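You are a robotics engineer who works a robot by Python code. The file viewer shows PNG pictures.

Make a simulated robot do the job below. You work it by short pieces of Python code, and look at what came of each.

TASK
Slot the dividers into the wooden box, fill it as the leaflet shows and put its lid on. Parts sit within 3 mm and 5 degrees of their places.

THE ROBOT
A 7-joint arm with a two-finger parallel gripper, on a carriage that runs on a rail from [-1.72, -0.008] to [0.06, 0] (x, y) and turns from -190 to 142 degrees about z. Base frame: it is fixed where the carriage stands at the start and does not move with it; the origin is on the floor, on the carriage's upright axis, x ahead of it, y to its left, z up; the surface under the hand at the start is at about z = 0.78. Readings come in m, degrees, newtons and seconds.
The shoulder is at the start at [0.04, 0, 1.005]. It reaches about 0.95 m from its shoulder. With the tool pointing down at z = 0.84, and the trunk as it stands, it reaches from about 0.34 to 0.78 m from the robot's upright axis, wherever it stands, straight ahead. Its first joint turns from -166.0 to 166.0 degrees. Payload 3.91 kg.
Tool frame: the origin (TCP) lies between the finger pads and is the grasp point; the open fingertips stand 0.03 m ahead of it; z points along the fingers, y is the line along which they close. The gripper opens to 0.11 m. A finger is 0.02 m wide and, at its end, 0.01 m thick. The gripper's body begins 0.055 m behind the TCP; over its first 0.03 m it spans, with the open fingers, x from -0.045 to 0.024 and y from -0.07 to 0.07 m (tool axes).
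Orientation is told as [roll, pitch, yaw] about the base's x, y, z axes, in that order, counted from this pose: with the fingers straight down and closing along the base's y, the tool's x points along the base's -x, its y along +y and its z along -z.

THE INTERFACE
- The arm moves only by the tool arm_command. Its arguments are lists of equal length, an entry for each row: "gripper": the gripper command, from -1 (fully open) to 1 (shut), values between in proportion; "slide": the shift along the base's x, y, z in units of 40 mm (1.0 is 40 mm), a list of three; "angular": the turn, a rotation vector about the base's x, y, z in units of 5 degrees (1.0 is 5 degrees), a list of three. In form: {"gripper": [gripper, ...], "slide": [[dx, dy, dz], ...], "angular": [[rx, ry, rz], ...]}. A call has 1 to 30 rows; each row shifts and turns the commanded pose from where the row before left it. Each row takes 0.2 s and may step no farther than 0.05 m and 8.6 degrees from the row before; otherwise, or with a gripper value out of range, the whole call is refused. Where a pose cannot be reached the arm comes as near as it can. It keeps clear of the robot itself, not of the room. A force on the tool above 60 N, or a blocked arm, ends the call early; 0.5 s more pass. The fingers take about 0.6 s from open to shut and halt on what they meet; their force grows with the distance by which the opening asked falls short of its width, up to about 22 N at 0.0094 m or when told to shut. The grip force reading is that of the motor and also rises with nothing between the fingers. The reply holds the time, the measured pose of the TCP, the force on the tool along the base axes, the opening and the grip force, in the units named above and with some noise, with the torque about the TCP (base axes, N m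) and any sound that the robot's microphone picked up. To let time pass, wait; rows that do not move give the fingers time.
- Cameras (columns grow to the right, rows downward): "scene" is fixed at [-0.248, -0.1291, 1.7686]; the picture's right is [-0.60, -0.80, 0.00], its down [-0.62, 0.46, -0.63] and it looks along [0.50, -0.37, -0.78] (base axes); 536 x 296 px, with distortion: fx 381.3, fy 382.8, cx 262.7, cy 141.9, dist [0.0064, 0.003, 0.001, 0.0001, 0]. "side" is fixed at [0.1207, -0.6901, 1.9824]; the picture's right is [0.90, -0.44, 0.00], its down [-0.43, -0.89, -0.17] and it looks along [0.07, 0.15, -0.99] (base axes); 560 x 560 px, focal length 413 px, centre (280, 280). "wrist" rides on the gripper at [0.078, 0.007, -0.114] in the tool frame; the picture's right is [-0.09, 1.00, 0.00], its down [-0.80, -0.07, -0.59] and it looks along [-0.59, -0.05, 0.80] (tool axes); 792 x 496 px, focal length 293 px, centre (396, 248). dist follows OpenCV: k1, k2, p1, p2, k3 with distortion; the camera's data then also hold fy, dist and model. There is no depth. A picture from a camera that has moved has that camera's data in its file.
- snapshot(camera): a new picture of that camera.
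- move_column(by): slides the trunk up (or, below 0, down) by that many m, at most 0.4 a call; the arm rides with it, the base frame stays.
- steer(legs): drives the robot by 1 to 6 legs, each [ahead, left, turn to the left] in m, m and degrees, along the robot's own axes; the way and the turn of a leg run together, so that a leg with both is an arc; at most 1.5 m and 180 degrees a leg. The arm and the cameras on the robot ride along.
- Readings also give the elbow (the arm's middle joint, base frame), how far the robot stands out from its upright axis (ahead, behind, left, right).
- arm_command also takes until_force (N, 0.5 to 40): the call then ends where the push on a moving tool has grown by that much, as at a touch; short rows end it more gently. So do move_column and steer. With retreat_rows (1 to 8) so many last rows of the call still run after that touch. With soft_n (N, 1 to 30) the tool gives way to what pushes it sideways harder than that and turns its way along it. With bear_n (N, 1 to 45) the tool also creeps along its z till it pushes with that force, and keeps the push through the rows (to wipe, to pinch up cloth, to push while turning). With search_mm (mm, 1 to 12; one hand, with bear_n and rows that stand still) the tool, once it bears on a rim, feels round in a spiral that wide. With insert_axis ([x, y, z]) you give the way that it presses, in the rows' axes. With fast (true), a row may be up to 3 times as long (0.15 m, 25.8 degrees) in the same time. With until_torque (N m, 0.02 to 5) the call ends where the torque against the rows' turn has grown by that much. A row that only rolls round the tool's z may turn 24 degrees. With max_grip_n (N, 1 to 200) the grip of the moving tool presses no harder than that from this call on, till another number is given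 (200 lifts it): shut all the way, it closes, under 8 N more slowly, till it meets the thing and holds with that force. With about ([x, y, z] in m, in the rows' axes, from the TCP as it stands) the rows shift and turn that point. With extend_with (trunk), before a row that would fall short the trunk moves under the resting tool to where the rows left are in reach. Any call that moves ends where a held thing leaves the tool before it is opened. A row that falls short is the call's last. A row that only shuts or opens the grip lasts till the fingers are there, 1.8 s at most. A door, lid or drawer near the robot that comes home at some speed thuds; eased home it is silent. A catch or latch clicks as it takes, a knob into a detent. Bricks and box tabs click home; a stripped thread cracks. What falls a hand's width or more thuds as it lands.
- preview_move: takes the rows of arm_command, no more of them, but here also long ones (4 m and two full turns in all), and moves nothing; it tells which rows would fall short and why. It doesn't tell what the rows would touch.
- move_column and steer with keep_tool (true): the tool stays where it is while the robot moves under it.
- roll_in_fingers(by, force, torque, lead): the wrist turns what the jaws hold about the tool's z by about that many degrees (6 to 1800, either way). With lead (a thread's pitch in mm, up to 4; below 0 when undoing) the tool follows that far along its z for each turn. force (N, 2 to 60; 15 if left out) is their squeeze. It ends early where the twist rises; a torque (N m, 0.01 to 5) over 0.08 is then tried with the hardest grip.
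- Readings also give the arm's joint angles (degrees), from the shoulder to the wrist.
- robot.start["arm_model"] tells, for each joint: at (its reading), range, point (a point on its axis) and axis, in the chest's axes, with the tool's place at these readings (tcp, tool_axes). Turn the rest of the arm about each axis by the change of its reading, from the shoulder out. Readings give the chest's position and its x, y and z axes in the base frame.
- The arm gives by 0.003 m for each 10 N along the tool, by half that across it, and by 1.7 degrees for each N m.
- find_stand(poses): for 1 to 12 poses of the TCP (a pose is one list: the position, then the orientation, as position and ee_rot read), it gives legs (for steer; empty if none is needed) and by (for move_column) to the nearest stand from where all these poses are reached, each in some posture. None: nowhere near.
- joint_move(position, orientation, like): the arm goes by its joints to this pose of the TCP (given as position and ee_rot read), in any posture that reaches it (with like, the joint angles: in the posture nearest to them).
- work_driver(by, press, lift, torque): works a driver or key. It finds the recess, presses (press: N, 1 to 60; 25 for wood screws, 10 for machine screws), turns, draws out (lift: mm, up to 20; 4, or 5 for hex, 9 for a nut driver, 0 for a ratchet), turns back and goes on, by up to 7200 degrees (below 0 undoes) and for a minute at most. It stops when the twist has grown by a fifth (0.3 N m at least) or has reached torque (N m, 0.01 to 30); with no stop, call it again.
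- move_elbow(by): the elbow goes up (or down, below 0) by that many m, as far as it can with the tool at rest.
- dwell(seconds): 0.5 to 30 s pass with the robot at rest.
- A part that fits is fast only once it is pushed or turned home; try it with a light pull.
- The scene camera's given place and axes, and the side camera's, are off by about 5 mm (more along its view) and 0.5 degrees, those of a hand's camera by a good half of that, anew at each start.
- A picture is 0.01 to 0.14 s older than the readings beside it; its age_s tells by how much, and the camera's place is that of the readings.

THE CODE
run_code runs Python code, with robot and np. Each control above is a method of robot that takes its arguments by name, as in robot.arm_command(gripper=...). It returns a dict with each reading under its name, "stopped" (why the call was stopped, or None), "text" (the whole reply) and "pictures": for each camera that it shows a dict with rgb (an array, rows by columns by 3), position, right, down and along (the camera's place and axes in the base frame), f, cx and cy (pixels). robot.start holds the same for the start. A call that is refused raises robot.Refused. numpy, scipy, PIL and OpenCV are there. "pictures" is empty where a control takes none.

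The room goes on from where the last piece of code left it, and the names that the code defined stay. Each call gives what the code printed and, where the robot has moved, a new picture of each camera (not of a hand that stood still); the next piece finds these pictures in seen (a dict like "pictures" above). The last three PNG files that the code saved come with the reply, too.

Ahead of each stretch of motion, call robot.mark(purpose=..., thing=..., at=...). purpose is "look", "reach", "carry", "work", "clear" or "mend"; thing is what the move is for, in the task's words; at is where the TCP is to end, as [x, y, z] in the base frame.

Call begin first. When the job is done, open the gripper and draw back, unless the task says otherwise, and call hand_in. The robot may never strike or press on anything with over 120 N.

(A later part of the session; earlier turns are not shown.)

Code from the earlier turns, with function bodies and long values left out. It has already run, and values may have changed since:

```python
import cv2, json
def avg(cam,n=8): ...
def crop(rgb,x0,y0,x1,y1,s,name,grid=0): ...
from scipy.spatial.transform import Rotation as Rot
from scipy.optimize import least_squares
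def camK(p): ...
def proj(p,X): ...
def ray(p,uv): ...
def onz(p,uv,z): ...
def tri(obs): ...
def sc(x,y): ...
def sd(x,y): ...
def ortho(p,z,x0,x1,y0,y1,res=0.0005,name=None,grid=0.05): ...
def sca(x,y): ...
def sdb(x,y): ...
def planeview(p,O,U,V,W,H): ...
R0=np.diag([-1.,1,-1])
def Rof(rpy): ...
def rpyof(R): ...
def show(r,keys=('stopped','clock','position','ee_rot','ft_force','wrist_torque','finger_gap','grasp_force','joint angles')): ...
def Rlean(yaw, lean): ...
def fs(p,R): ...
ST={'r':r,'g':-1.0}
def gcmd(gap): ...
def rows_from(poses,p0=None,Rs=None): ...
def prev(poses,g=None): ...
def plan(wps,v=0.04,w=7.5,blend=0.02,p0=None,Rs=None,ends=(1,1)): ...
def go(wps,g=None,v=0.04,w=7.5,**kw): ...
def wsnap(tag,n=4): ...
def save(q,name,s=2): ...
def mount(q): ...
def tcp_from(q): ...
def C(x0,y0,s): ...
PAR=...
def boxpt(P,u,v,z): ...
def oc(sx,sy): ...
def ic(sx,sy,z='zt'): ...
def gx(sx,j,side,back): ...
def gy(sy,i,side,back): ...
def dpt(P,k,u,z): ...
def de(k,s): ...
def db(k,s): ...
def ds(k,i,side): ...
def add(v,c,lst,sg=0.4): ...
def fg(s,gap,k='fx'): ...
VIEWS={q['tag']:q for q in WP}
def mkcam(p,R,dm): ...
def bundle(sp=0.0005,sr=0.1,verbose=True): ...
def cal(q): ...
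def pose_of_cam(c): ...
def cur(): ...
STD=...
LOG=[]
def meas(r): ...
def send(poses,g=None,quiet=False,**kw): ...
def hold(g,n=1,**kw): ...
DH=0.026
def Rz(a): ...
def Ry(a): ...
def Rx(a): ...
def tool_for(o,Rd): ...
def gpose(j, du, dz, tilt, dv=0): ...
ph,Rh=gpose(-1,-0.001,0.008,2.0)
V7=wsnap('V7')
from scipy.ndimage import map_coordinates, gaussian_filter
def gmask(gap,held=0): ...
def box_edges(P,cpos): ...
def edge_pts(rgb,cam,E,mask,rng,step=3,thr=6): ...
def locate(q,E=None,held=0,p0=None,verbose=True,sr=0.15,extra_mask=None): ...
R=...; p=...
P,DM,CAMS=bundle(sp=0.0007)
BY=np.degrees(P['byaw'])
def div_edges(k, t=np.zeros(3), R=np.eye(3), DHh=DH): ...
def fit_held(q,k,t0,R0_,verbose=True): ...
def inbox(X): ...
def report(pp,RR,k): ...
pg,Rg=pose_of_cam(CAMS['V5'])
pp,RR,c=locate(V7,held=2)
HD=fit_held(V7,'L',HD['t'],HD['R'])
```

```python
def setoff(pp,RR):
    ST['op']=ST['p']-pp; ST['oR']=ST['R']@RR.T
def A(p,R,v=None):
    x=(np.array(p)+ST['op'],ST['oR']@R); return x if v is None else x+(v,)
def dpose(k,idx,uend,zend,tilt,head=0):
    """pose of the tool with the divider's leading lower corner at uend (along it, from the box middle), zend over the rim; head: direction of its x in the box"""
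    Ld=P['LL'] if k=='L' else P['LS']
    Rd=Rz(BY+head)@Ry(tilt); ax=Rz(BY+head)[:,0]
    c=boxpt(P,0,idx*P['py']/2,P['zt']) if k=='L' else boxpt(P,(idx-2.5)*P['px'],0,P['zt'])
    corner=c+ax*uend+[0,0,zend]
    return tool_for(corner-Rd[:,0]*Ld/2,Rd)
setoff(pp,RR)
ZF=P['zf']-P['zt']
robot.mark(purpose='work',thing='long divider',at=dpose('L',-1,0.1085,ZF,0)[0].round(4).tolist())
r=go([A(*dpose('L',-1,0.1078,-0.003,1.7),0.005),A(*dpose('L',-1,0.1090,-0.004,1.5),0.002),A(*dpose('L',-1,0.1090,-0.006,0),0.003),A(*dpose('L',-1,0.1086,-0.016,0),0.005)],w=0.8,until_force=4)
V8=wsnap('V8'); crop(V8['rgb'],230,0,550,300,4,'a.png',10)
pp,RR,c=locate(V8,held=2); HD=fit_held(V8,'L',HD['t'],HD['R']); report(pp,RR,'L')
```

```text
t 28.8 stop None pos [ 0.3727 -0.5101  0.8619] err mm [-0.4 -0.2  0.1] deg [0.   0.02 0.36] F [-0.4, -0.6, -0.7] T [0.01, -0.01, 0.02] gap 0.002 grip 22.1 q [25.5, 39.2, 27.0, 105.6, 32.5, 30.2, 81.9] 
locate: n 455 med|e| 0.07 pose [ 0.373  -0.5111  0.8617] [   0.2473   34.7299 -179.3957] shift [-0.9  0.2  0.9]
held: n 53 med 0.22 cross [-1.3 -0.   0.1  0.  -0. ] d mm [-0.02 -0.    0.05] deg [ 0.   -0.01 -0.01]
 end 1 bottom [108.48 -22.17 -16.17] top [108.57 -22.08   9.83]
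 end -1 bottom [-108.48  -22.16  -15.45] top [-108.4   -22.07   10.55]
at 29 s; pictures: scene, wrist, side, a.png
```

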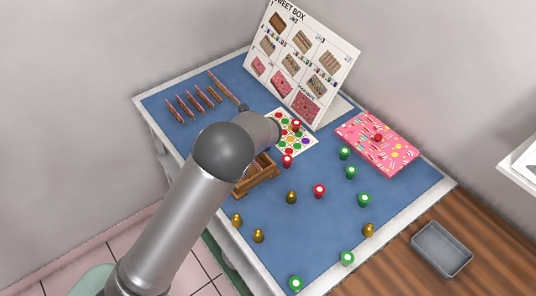

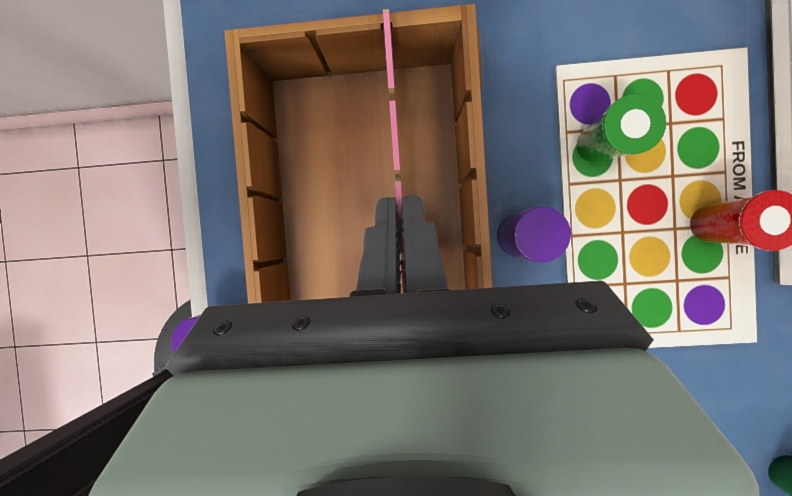

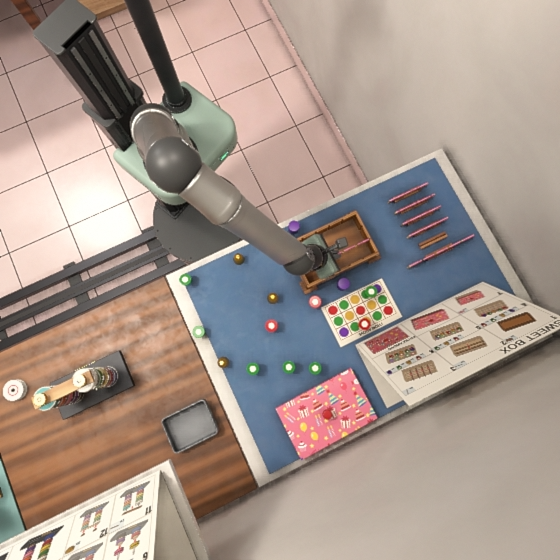

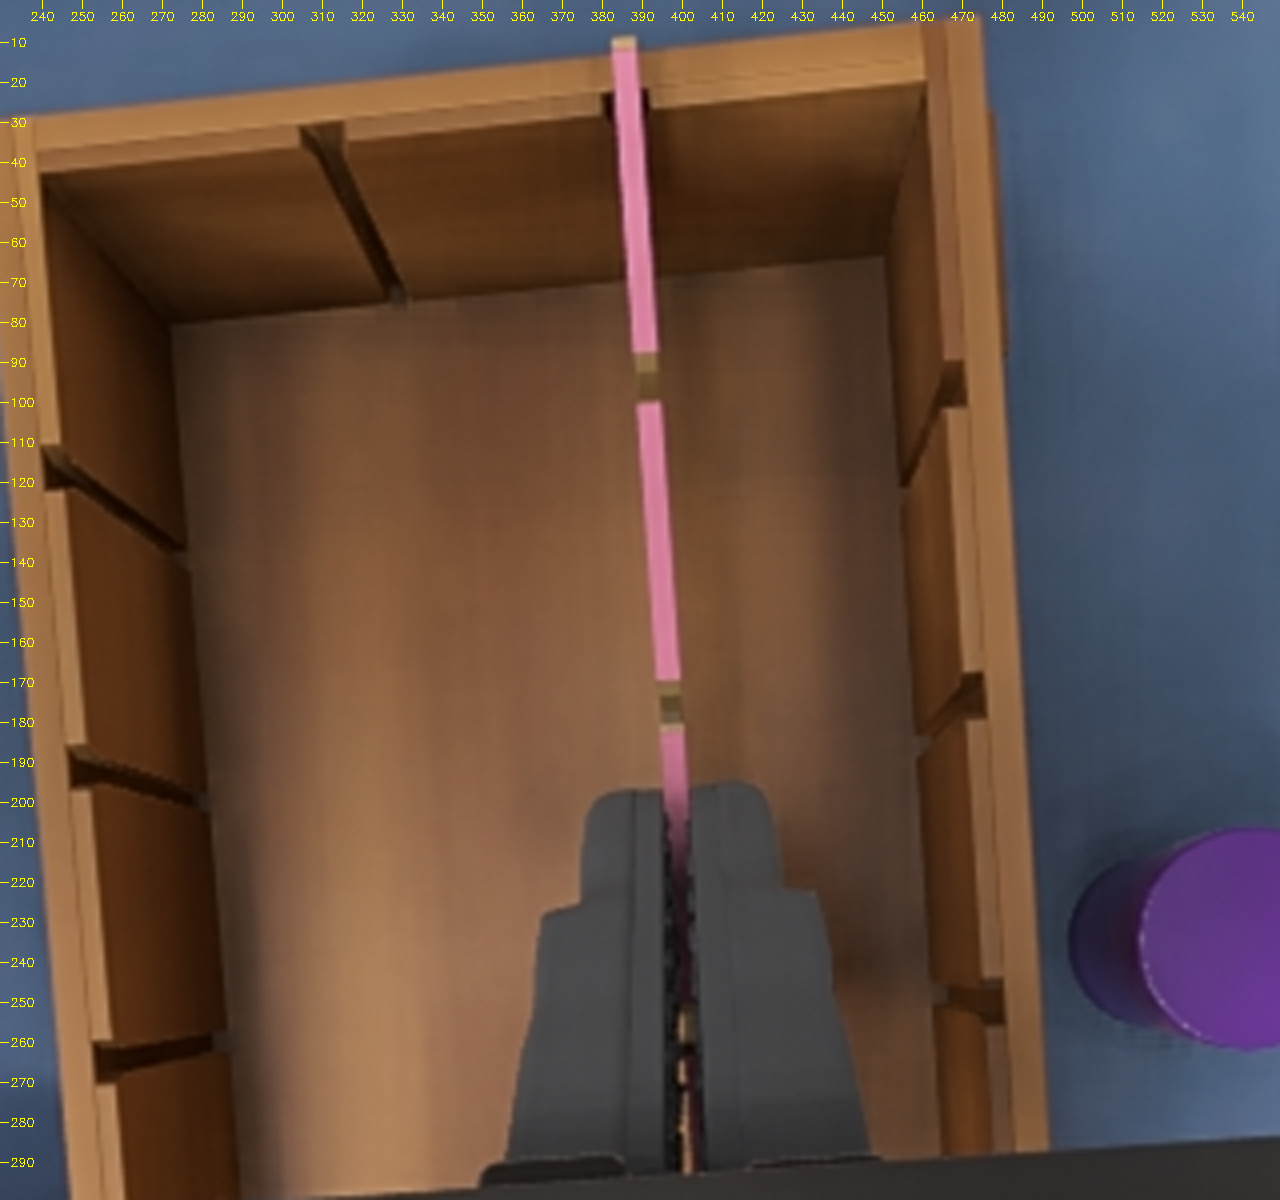

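```python
setoff(pp,RR)
r=go([A(*dpose('L',-1,0.1085,ZF+0.003,0),0.005),A(*dpose('L',-1,0.1085,ZF-0.003,0),0.0015)],w=0.8,until_force=3)
V9=wsnap('V9'); crop(V9['rgb'],190,0,550,300,3.5,'a.png',10)
pp,RR,c=locate(V9,held=2); HD=fit_held(V9,'L',HD['t'],HD['R']); report(pp,RR,'L')
```

```text
t 31.6 stop stopped in row 10: the force on the tool changed by as much as was asked; the commanded pose now lies on the row's line, as far along as the tool got pos [ 0.3735 -0.5088  0.8364] err mm [0.6 0.6 2.2] deg [-0.2   0.01  0.25] F [-0.6, -0.4, 0.8] T [0.02, -0.08, 0.04] gap 0.002 grip 21.7 q [25.9, 42.3, 27.6, 105.9, 33.2, 27.3, 79.5] ["stopped in row 10: the force on the tool changed by as much as was asked; the commanded pose now lies on the row's line, as far along as the tool got", 'POSE RESET']
locate: n 373 med|e| 0.08 pose [ 0.3733 -0.5104  0.8362] [   0.4639   34.9298 -179.279 ] shift [-1.  -0.7 -0.1]
held: n 53 med 0.23 cross [-1.   0.   0.1 -0.1  0.1] d mm [ 0.05 -0.06 -0.16] deg [0.   0.02 0.04]
 end 1 bottom [109.01 -21.63 -41.46] top [109.02 -21.46 -15.46]
 end -1 bottom [-107.96  -21.74  -41.41] top [-107.95  -21.57  -15.41]
at 32 s; pictures: scene, wrist, side, a.png
```

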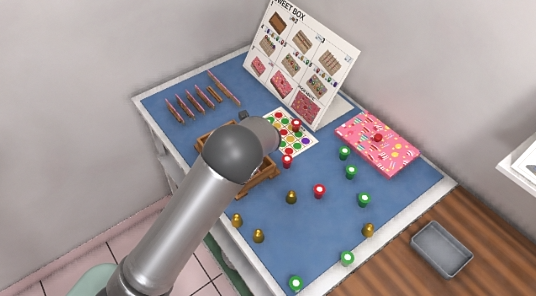

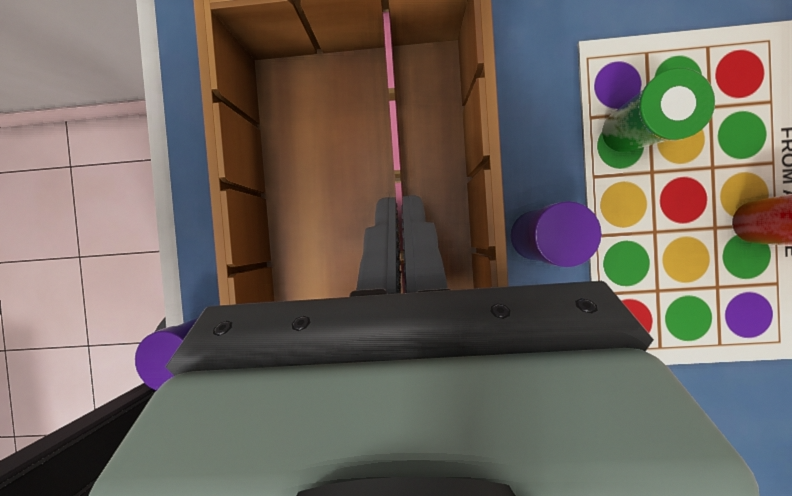

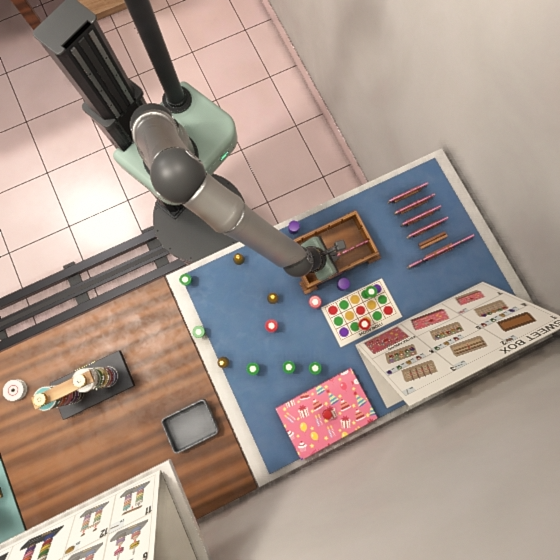

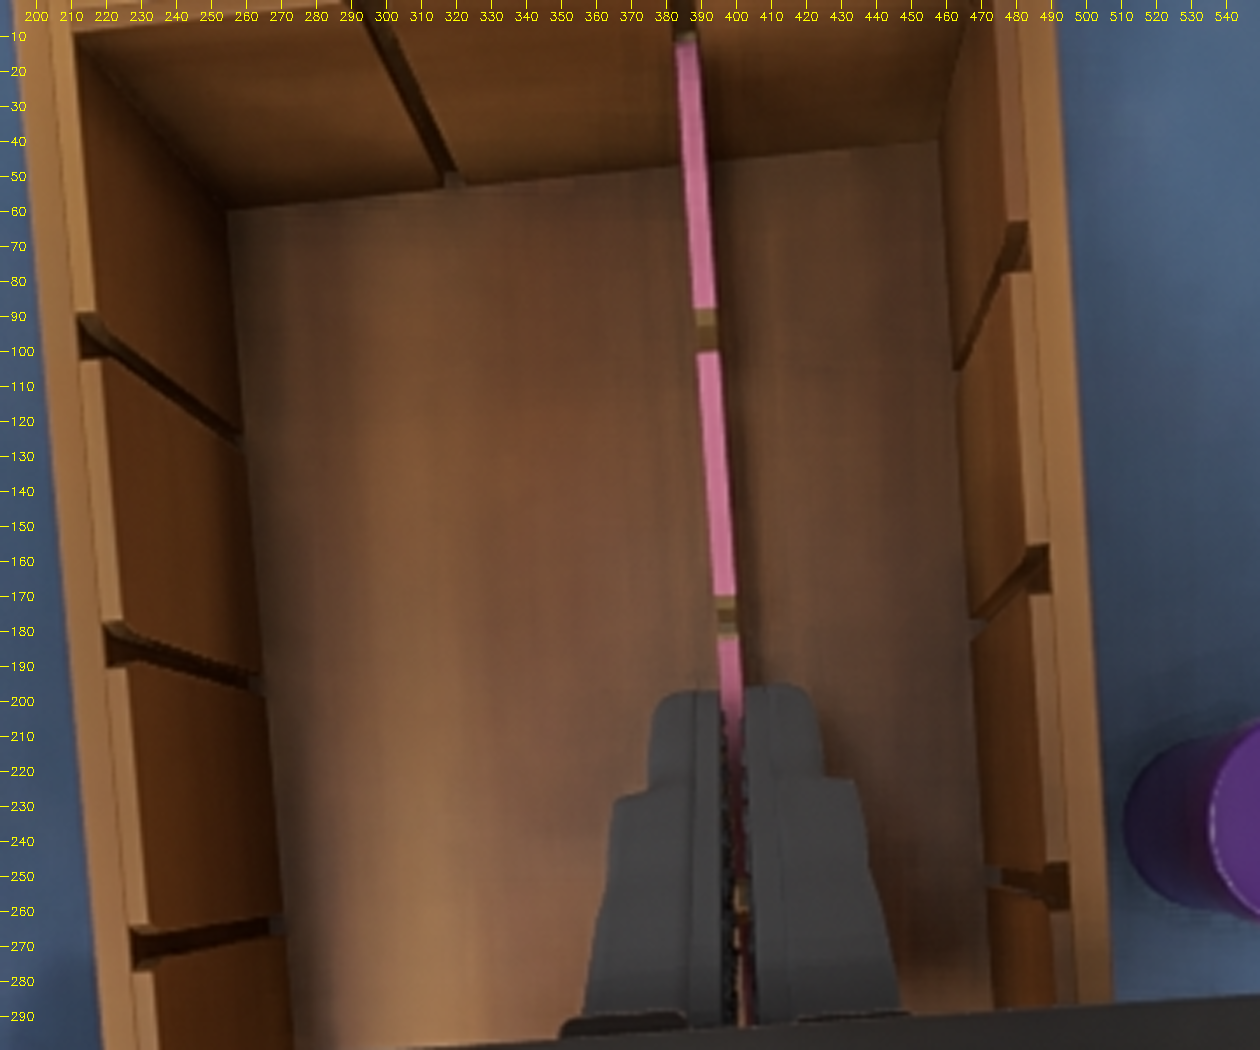

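```python
import re
ST['p'],ST['R']=A(*dpose('L',-1,0.1085,-0.0410,0)); print(ST['p'])
def send(poses,g=None,quiet=False,**kw):
    start=cur(); sl,an=rows_from(poses)
    if g is None: g=ST['g']
    gs=list(g) if np.ndim(g) else [g]*len(sl)
    for i in range(0,len(sl),30):
        r=robot.arm_command(gripper=[float(x) for x in gs[i:i+30]],slide=sl[i:i+30],angular=an[i:i+30],**kw)
        ST['r']=r; j=min(i+30,len(sl))-1
        ST['p'],ST['R']=np.array(poses[j][0],float),poses[j][1]; ST['g']=gs[j]
        pm,Rm=meas(r)
        extra=[l for l in r['text'].split('\n') if l.split(':')[0] not in STD]
        if r['stopped'] and "on the row's line" in r['stopped']:
            k=i+int(re.search(r'row (\d+)',r['stopped']).group(1))-1
            a=np.array(poses[k-1][0] if k>0 else start[0]); b=np.array(poses[k][0]); d=(b-a)/max(np.linalg.norm(b-a),1e-9)
            ST['p'],ST['R'],ST['g']=a+d*(d@(pm-a)),poses[k][1],gs[k]; extra=['touch in row %d of %d'%(k+1,len(poses))]
        dp=pm-ST['p']; dr=np.degrees(Rot.from_matrix(Rm@ST['R'].T).as_rotvec())
        if (r['stopped'] and "on the row's line" not in r['stopped']) or np.linalg.norm(dp)>0.005:
            ST['p'],ST['R']=pm,Rm; extra.append('POSE RESET')
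        LOG.append(np.r_[dp*1000,dr])
        if r['stopped']: break
    if not quiet or extra:
        print('t',r['clock'],'pos',pm,'err mm',(dp*1000).round(1),'deg',dr.round(2),'F',r['ft_force'],'T',r['wrist_torque'],'gap',r['finger_gap'],'grip',r['grasp_force'],'q',r['joint angles'],extra or '')
    return r
def prevw(wps,**kw):
    poses,_=plan(wps,**kw); 
    if len(poses)>30: poses=poses[::-1][::2][::-1]
    return prev(poses)
p,R=cur(); RL2=Rlean(180+0.2,38); G2=np.array([0.6325,-0.6281,0.8308])
wps=[(p+[0,0,0.045],R,0.025),([0.50,-0.58,0.892],RL2,0.04),([0.605,-0.6281,0.868],RL2,0.035),(G2,RL2,0.014)]
print(prevw(wps))
robot.mark(purpose='clear',thing='long divider',at=(p+[0,0,0.045]).round(4).tolist())
r=hold(gcmd(0.022),1)
robot.mark(purpose='reach',thing='second long divider',at=G2.tolist())
r=go(wps)
V10=wsnap('V10'); crop(V10['rgb'],250,0,550,300,4,'a.png',10)
def world_div_edges(keys):
    E=[]
    for k in keys: E+=div_edges(k[0],dpt(P,k,0,P['dzt']-DH),Rz(np.degrees(P[k+'a'])))
    return E
pg,Rg,c=locate(V10,E=world_div_edges(['S1','S2','S3','S4','L2']))
print('L2 in tool',Rg.T@(dpt(P,'L2',-0.03,P['dzt'])-pg))
```

```text
[ 0.3729 -0.5094  0.8367]
every row is in reach
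t 32.1 pos [ 0.3735 -0.5087  0.8363] err mm [ 0.6  0.7 -0.4] deg [-0.12  0.04  0.35] F [-0.4, -0.2, 0.1] T [0.0, -0.01, 0.0] gap 0.0222 grip 0.1 q [26.0, 42.4, 27.6, 105.9, 33.2, 27.3, 79.5] ['mean force: [-0.1, 0.3, 0.13]']
t 35.4 pos [ 0.6338 -0.6282  0.8297] err mm [ 1.3 -0.1 -1.1] deg [-0.   0.4  0.2] F [-1.3, 0.5, -0.2] T [0.01, 0.0, -0.01] gap 0.0222 grip 0.1 q [-7.4, 76.0, 11.9, 31.5, 24.3, 53.4, 111.9] 
locate: n 621 med|e| 0.27 pose [ 0.6331 -0.6289  0.8351] [   1.1881   37.7143 -179.0119] shift [-1.5 -0.7  4.8]
L2 in tool [-0.0023 -0.0011  0.0257]
at 35 s; pictures: scene, wrist, side, a.png
```

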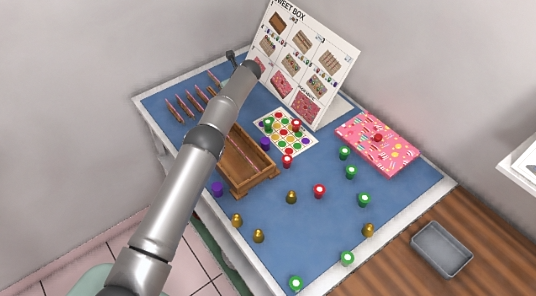

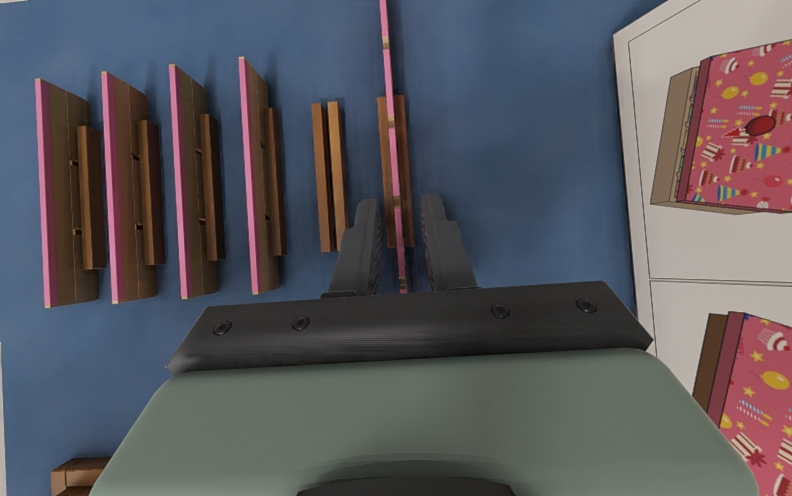

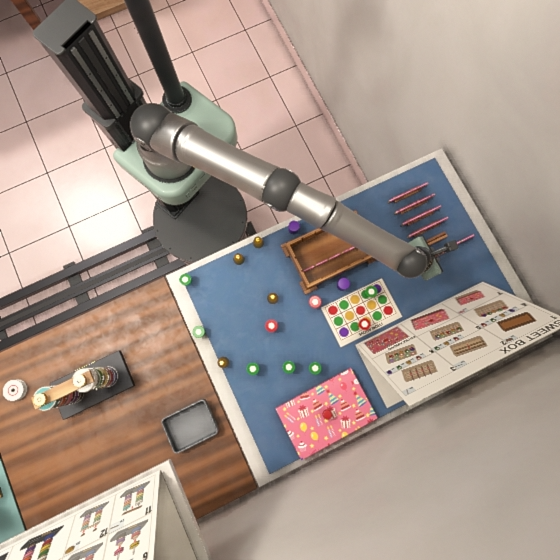

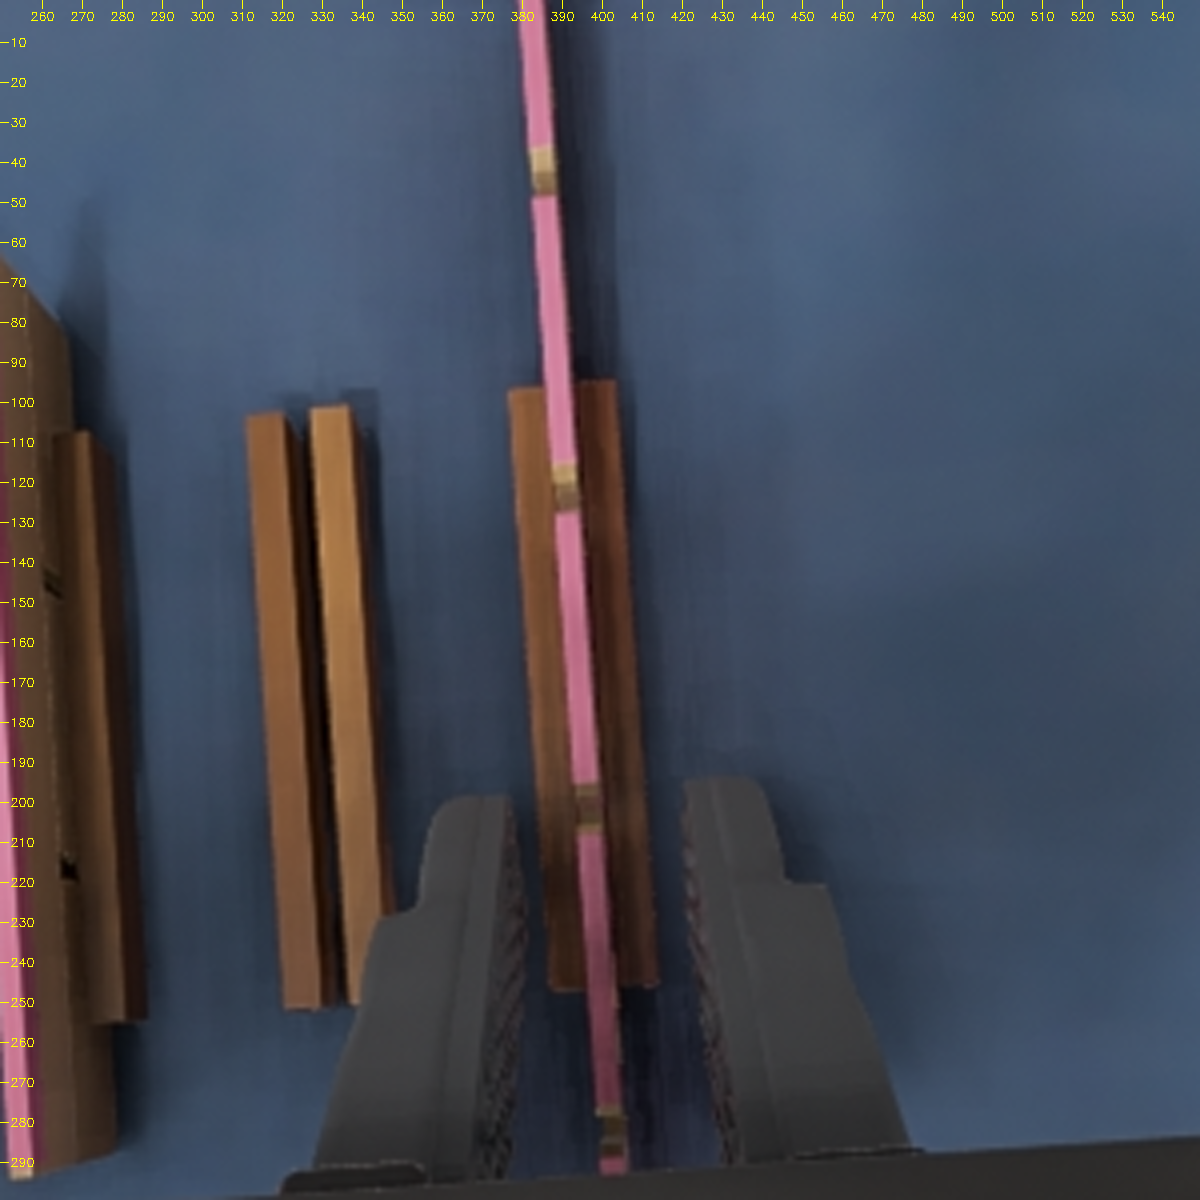

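```python
VIEWS['V10']=V10
add('V10',C(250,0,4),[(ds('L2',4,1),(541,147)),(ds('L2',4,-1),(545,196)),(ds('L2',3,1),(564,465)),(ds('L2',3,-1),(568,513)),(ds('L2',2,1),(587,783)),(ds('L2',2,-1),(590,832)),(ds('L2',1,1),(610,1108)),(ds('L2',1,-1),(614,1157)),(de('S4',-1),(21,1179))])
add('V10',C(0,0,1),[(de('S1',1),(39,78.5)),(de('S2',1),(104.5,71.5)),(de('S3',1),(172,64.5)),(de('S4',1),(241.5,57)),(de('S1',-1),(47.5,307.5)),(de('S2',-1),(115,303)),(de('S3',-1),(184,299))],1.0)
P,DM,CAMS=bundle(sp=0.0008,verbose=False); BY=np.degrees(P['byaw'])
for v in CAMS:
    if v!='T': CAMS[v]['rgb']=VIEWS[v]['rgb']
pg,Rg=pose_of_cam(CAMS['V10']); print(pg,rpyof(Rg),DM,{k:round(P[k],4) for k in ('bx','by','byaw','zt','dzt')})
off=Rg.T@(dpt(P,'L2',-0.03,P['dzt'])-pg); print('L2 in tool',off)
HD=dict(t=Rg.T@(dpt(P,'L2',0,P['dzt']-DH)-pg),R=Rlean(180,rpyof(Rg)[1]).T); HD['t'][1]=0
p,R=cur(); p2=p+[0,0.0012,0]
r=send([(p2,R)]*2,g=1.0)
V11=wsnap('V11'); HD=fit_held(V11,'L',HD['t'],HD['R'])
```

```text
[ 0.6336 -0.629   0.8297] [  -0.0228   37.7544 -179.7462] [ 0.0026 -0.0023  0.0007  0.0007  0.0021  0.0018] {'bx': np.float64(0.3864), 'by': np.float64(-0.489), 'byaw': np.float64(0.0047), 'zt': np.float64(0.8339), 'dzt': np.float64(0.8135)}
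L2 in tool [ 0.0009 -0.001   0.0211]
t 36.1 pos [ 0.6332 -0.6279  0.8304] err mm [ 0.7 -1.  -0.4] deg [-0.   0.4  0.2] F [-0.1, 0.7, -0.3] T [-0.01, 0.02, 0.01] gap 0.0025 grip 21.8 q [-7.4, 75.5, 12.0, 32.6, 24.4, 52.9, 111.6] 
held: n 56 med 0.32 cross [-0.3  0.2  0.2 -0.6] d mm [-0.1  -0.06  0.1 ] deg [ 0.   -0.    0.02]
at 36 s; pictures: scene, wrist, side
```

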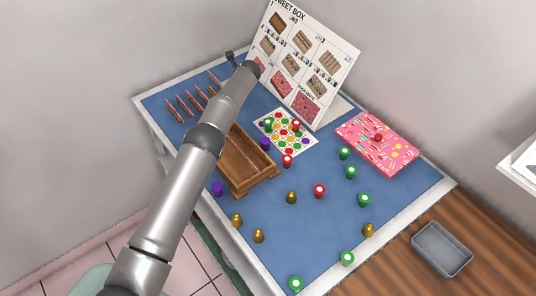

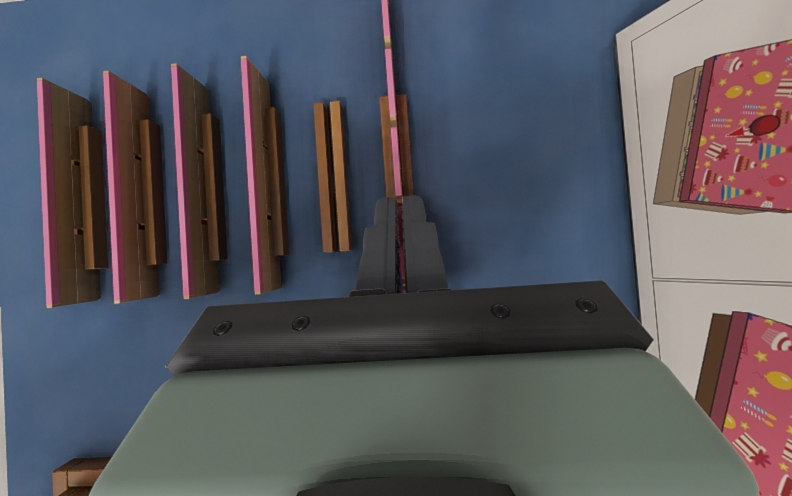

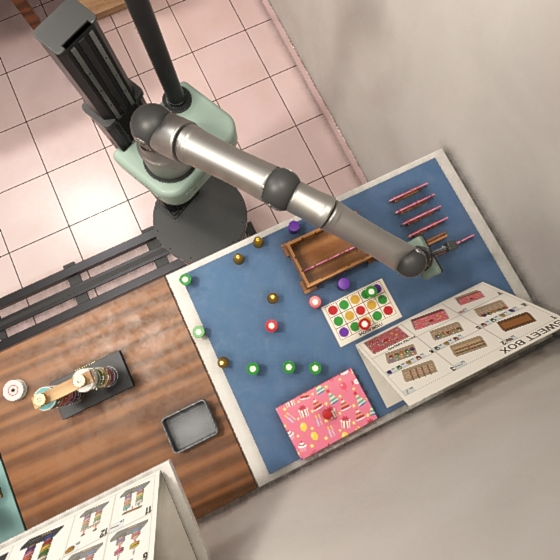

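```python
ST['op']=np.array([0,0.0005,0]); ST['oR']=Rz(-0.25)
p,R=cur(); ph,Rh=A(*dpose('L',1,0.1076,0.004,1.8))
robot.mark(purpose='carry',thing='second long divider',at=dpose('L',1,0.1085,ZF,0)[0].round(4).tolist())
r=go([(p+[0,0,0.018],R,0.012),(p+[-0.018,0.006,0.062],R,0.03),(ph+[0.03,-0.012,0.014],Rh,0.04),(ph,Rh,0.015)])
V12=wsnap('V12'); crop(V12['rgb'],250,0,570,300,4,'a.png',10)
pp,RR,c=locate(V12,held=2); HD=fit_held(V12,'L',HD['t'],HD['R']); report(pp,RR,'L')
```

```text
t 39.4 pos [ 0.3442 -0.4678  0.8832] err mm [ 1.  -0.7 -1.5] deg [0.24 0.25 0.17] F [-1.1, -0.1, -0.2] T [-0.01, 0.0, -0.02] gap 0.0025 grip 22.0 q [32.1, 32.3, 31.0, 115.7, 38.5, 29.4, 75.6] 
locate: n 362 med|e| 0.07 pose [ 0.3437 -0.4685  0.8832] [  -0.0916   35.8997 -179.9685] shift [ 0.6  0.1 -0.9]
held: n 56 med 0.25 cross [-0.8 -0.   0.1  0. ] d mm [ 0.13  0.02 -0.13] deg [0.   0.03 0.03]
 end 1 bottom [108.08  20.32   2.18] top [108.94  20.28  28.16]
 end -1 bottom [-108.76   20.83    9.3 ] top [-107.91   20.79   35.29]
at 39 s; pictures: scene, wrist, side, a.png
```

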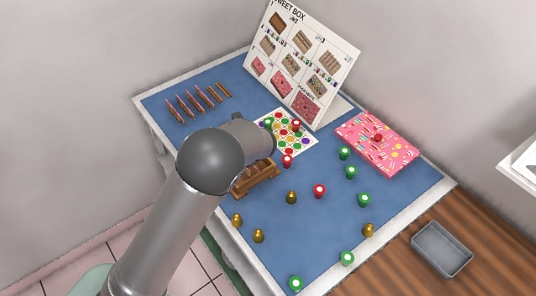

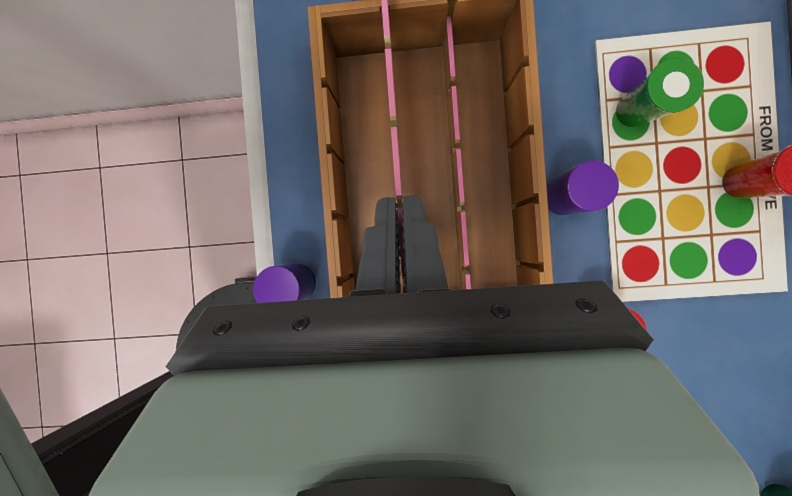

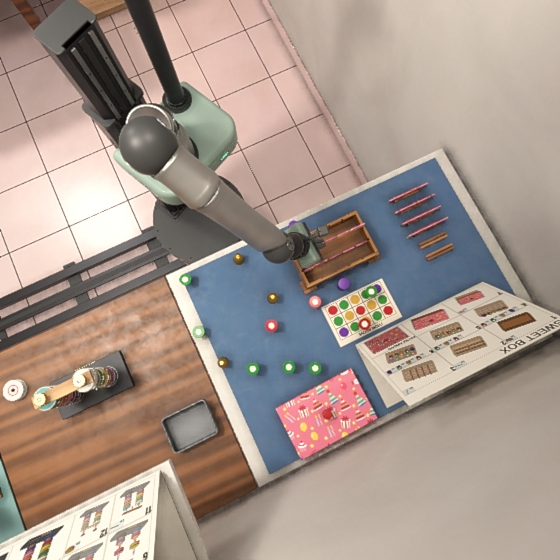

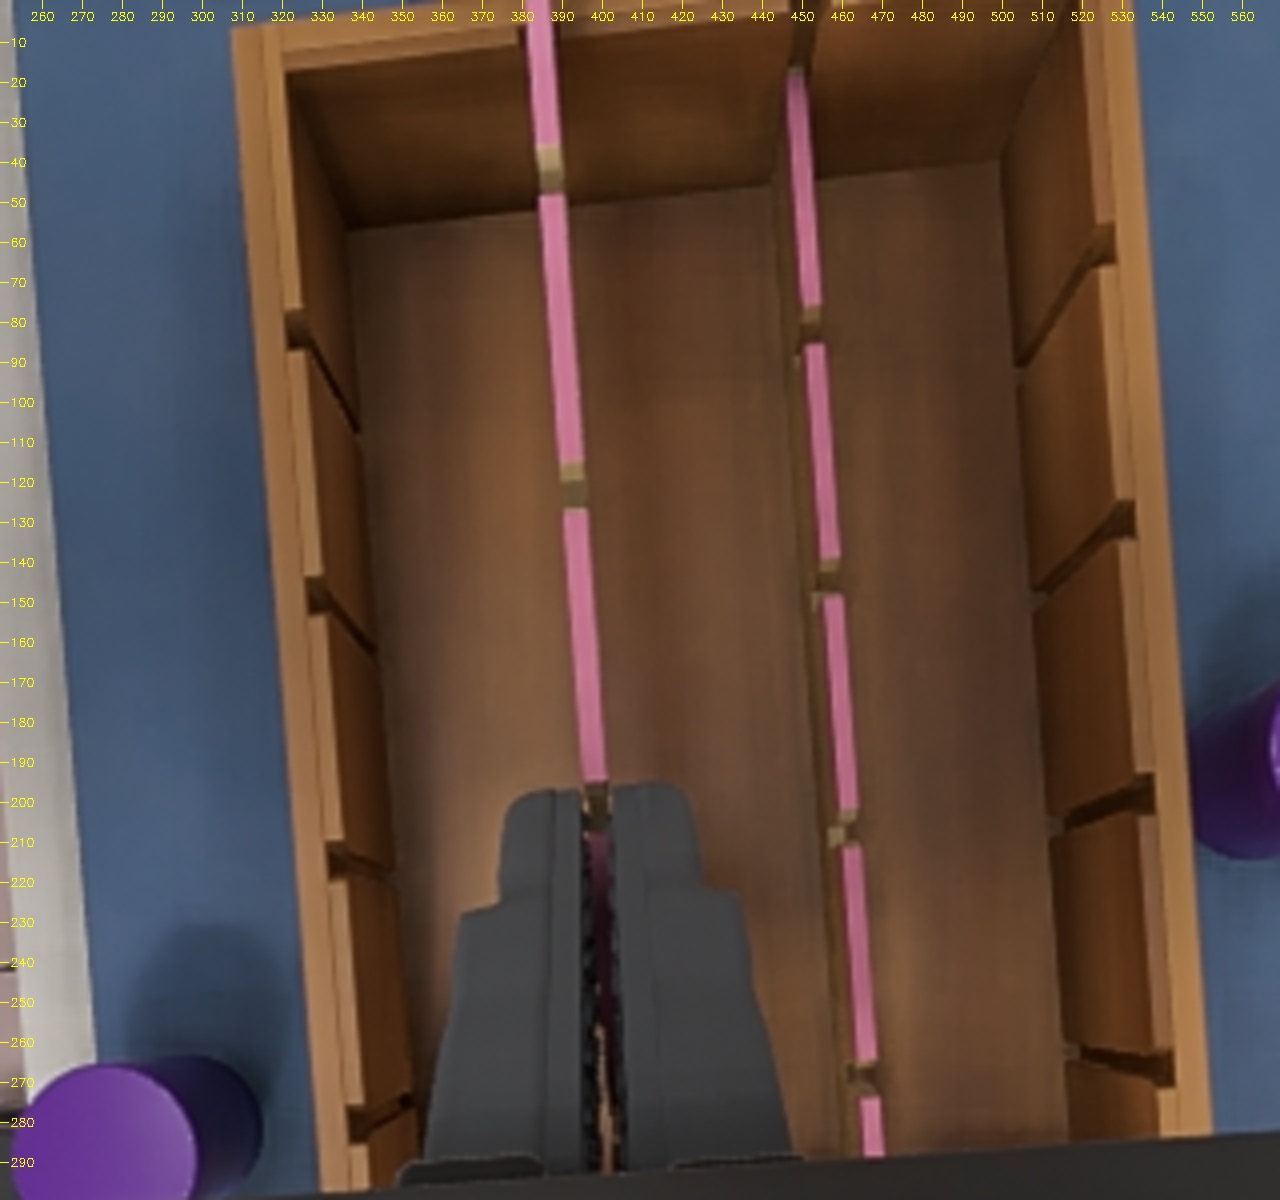

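```python
setoff(pp,RR); ZF=-0.0412
robot.mark(purpose='work',thing='second long divider',at=dpose('L',1,0.1085,ZF,0)[0].round(4).tolist())
r=go([A(*dpose('L',1,0.1077,0.0005,1.8),0.002),A(*dpose('L',1,0.1078,-0.003,1.7),0.004),A(*dpose('L',1,0.1090,-0.004,1.5),0.002),A(*dpose('L',1,0.1090,-0.006,0),0.003),A(*dpose('L',1,0.1085,-0.016,0),0.005),
      A(*dpose('L',1,0.1083,ZF+0.003,0),0.005),A(*dpose('L',1,0.1083,ZF-0.003,0),0.0015)],w=0.8,until_force=3)
V13=wsnap('V13'); crop(V13['rgb'],250,0,610,300,3.5,'a.png',10)
pp,RR,c=locate(V13,held=2); HD=fit_held(V13,'L',HD['t'],HD['R']); report(pp,RR,'L')
```

```text
t 43.4 pos [ 0.3421 -0.4664  0.8353] err mm [ 0.1 -0.2  0. ] deg [0.15 0.23 0.52] F [-0.2, -0.2, 0.8] T [0.0, 0.01, -0.02] gap 0.0025 grip 21.8 q [35.1, 40.1, 33.9, 116.6, 41.4, 23.1, 67.4] ['touch in row 17 of 17']
locate: n 352 med|e| 0.07 pose [ 0.344  -0.4677  0.8347] [  -0.0266   37.7765 -179.6849] shift [ 0.   0.  -0.9]
held: n 56 med 0.28 cross [-0.6  0.   0.1  0. ] d mm [ 0.14 -0.04 -0.1 ] deg [ 0.    0.03 -0.01]
 end 1 bottom [110.06  21.64 -41.48] top [110.07  21.63 -15.48]
 end -1 bottom [-106.9    21.27  -41.36] top [-106.89   21.26  -15.36]
at 43 s; pictures: scene, wrist, side, a.png
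```

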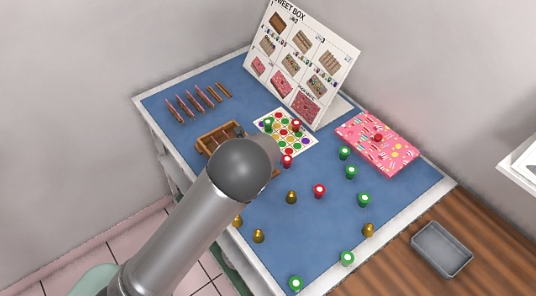

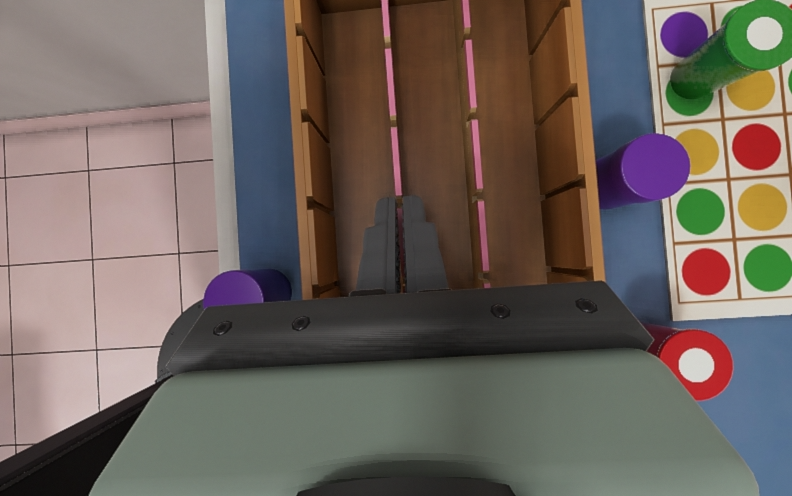

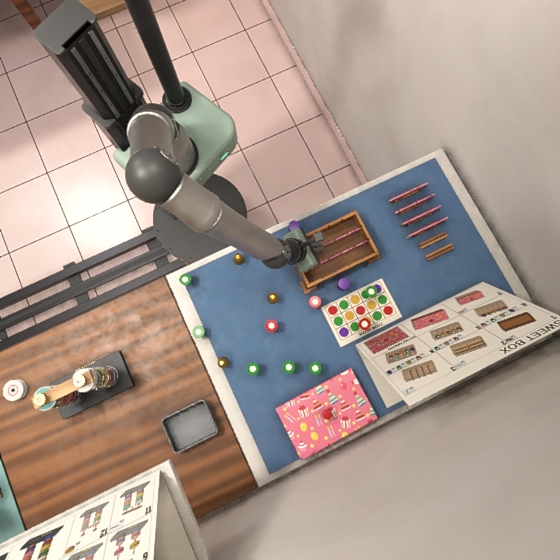

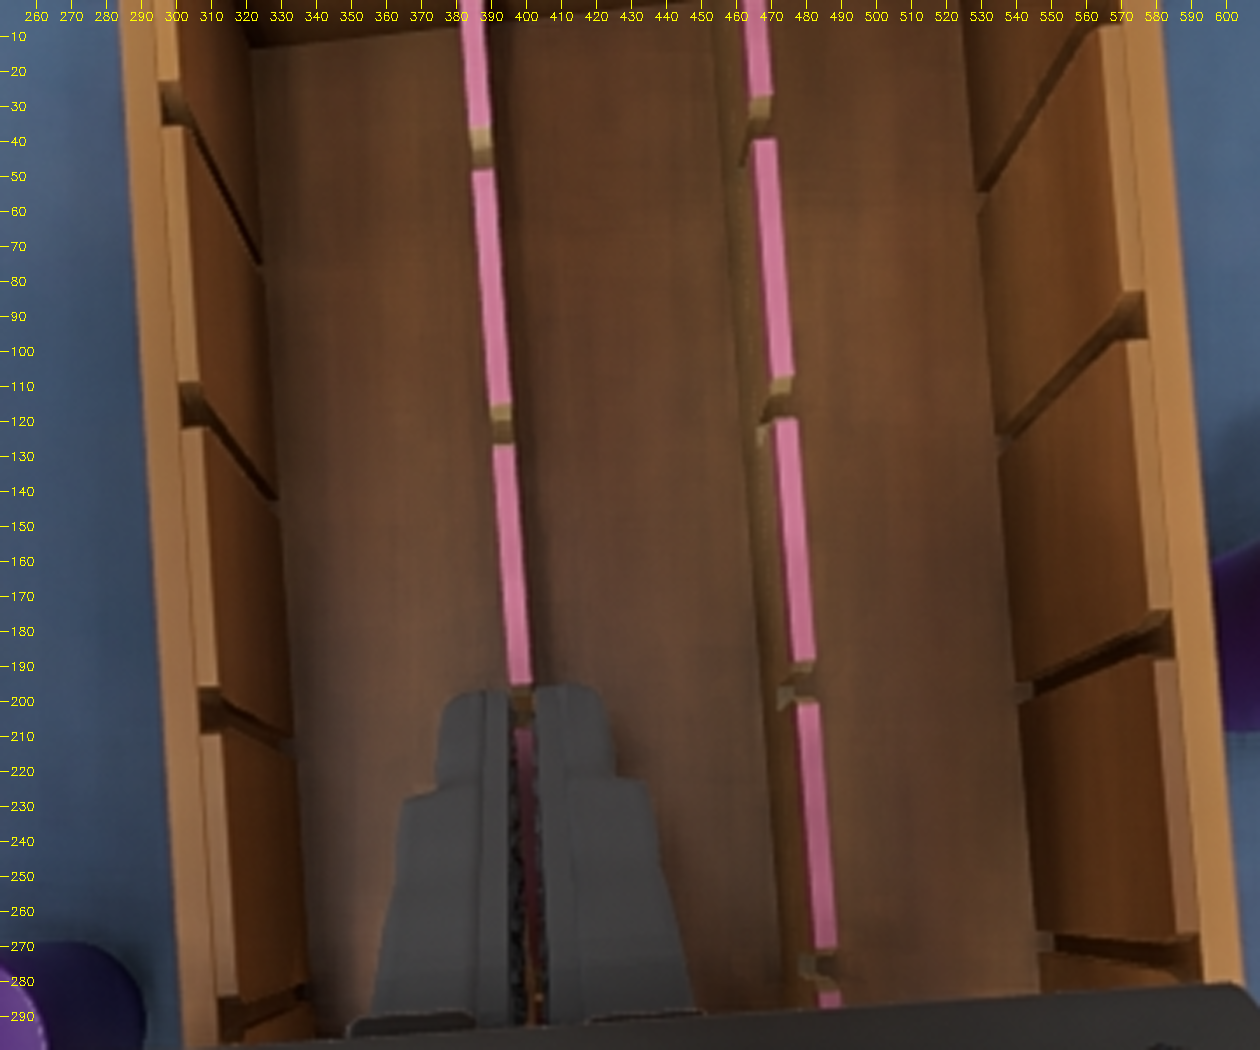

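```python
LS_=22
def grasp_short(k):
    return np.array([0.669,P[k+'y'],0.8328]),Rlean(180+0.2,LS_)
G,RG=grasp_short('S4')
p,R=cur()
wps=[(p+[0,0,0.045],R,0.025),([0.52,-0.52,0.892],RG,0.04),(G+[-0.018,0,0.04],RG,0.035),(G,RG,0.014)]
print(prevw(wps))
robot.mark(purpose='clear',thing='second long divider',at=(p+[0,0,0.045]).round(4).tolist())
r=hold(gcmd(0.022),1)
robot.mark(purpose='reach',thing='short divider',at=G.tolist())
r=go(wps)
V14=wsnap('V14'); crop(V14['rgb'],130,60,450,300,4,'a.png',10)
```

```text
every row is in reach
t 43.9 pos [ 0.3421 -0.4664  0.8353] err mm [ 0.1 -0.2  0. ] deg [0.15 0.23 0.52] F [1.0, 0.1, -0.7] T [0.05, 0.03, 0.02] gap 0.0224 grip 0.2 q [35.1, 40.1, 33.9, 116.6, 41.4, 23.1, 67.4] ['mean force: [0.07, -0.02, 0.05]']
t 47.3 pos [ 0.6695 -0.5471  0.8324] err mm [ 0.5  0.7 -0.4] deg [0.28 0.2  0.11] F [-0.1, 0.5, -0.4] T [0.0, -0.02, 0.02] gap 0.0224 grip 0.0 q [-19.2, 71.1, 1.9, 36.1, 16.1, 58.4, 128.0]
at 47 s; pictures: scene, wrist, side, a.png
```

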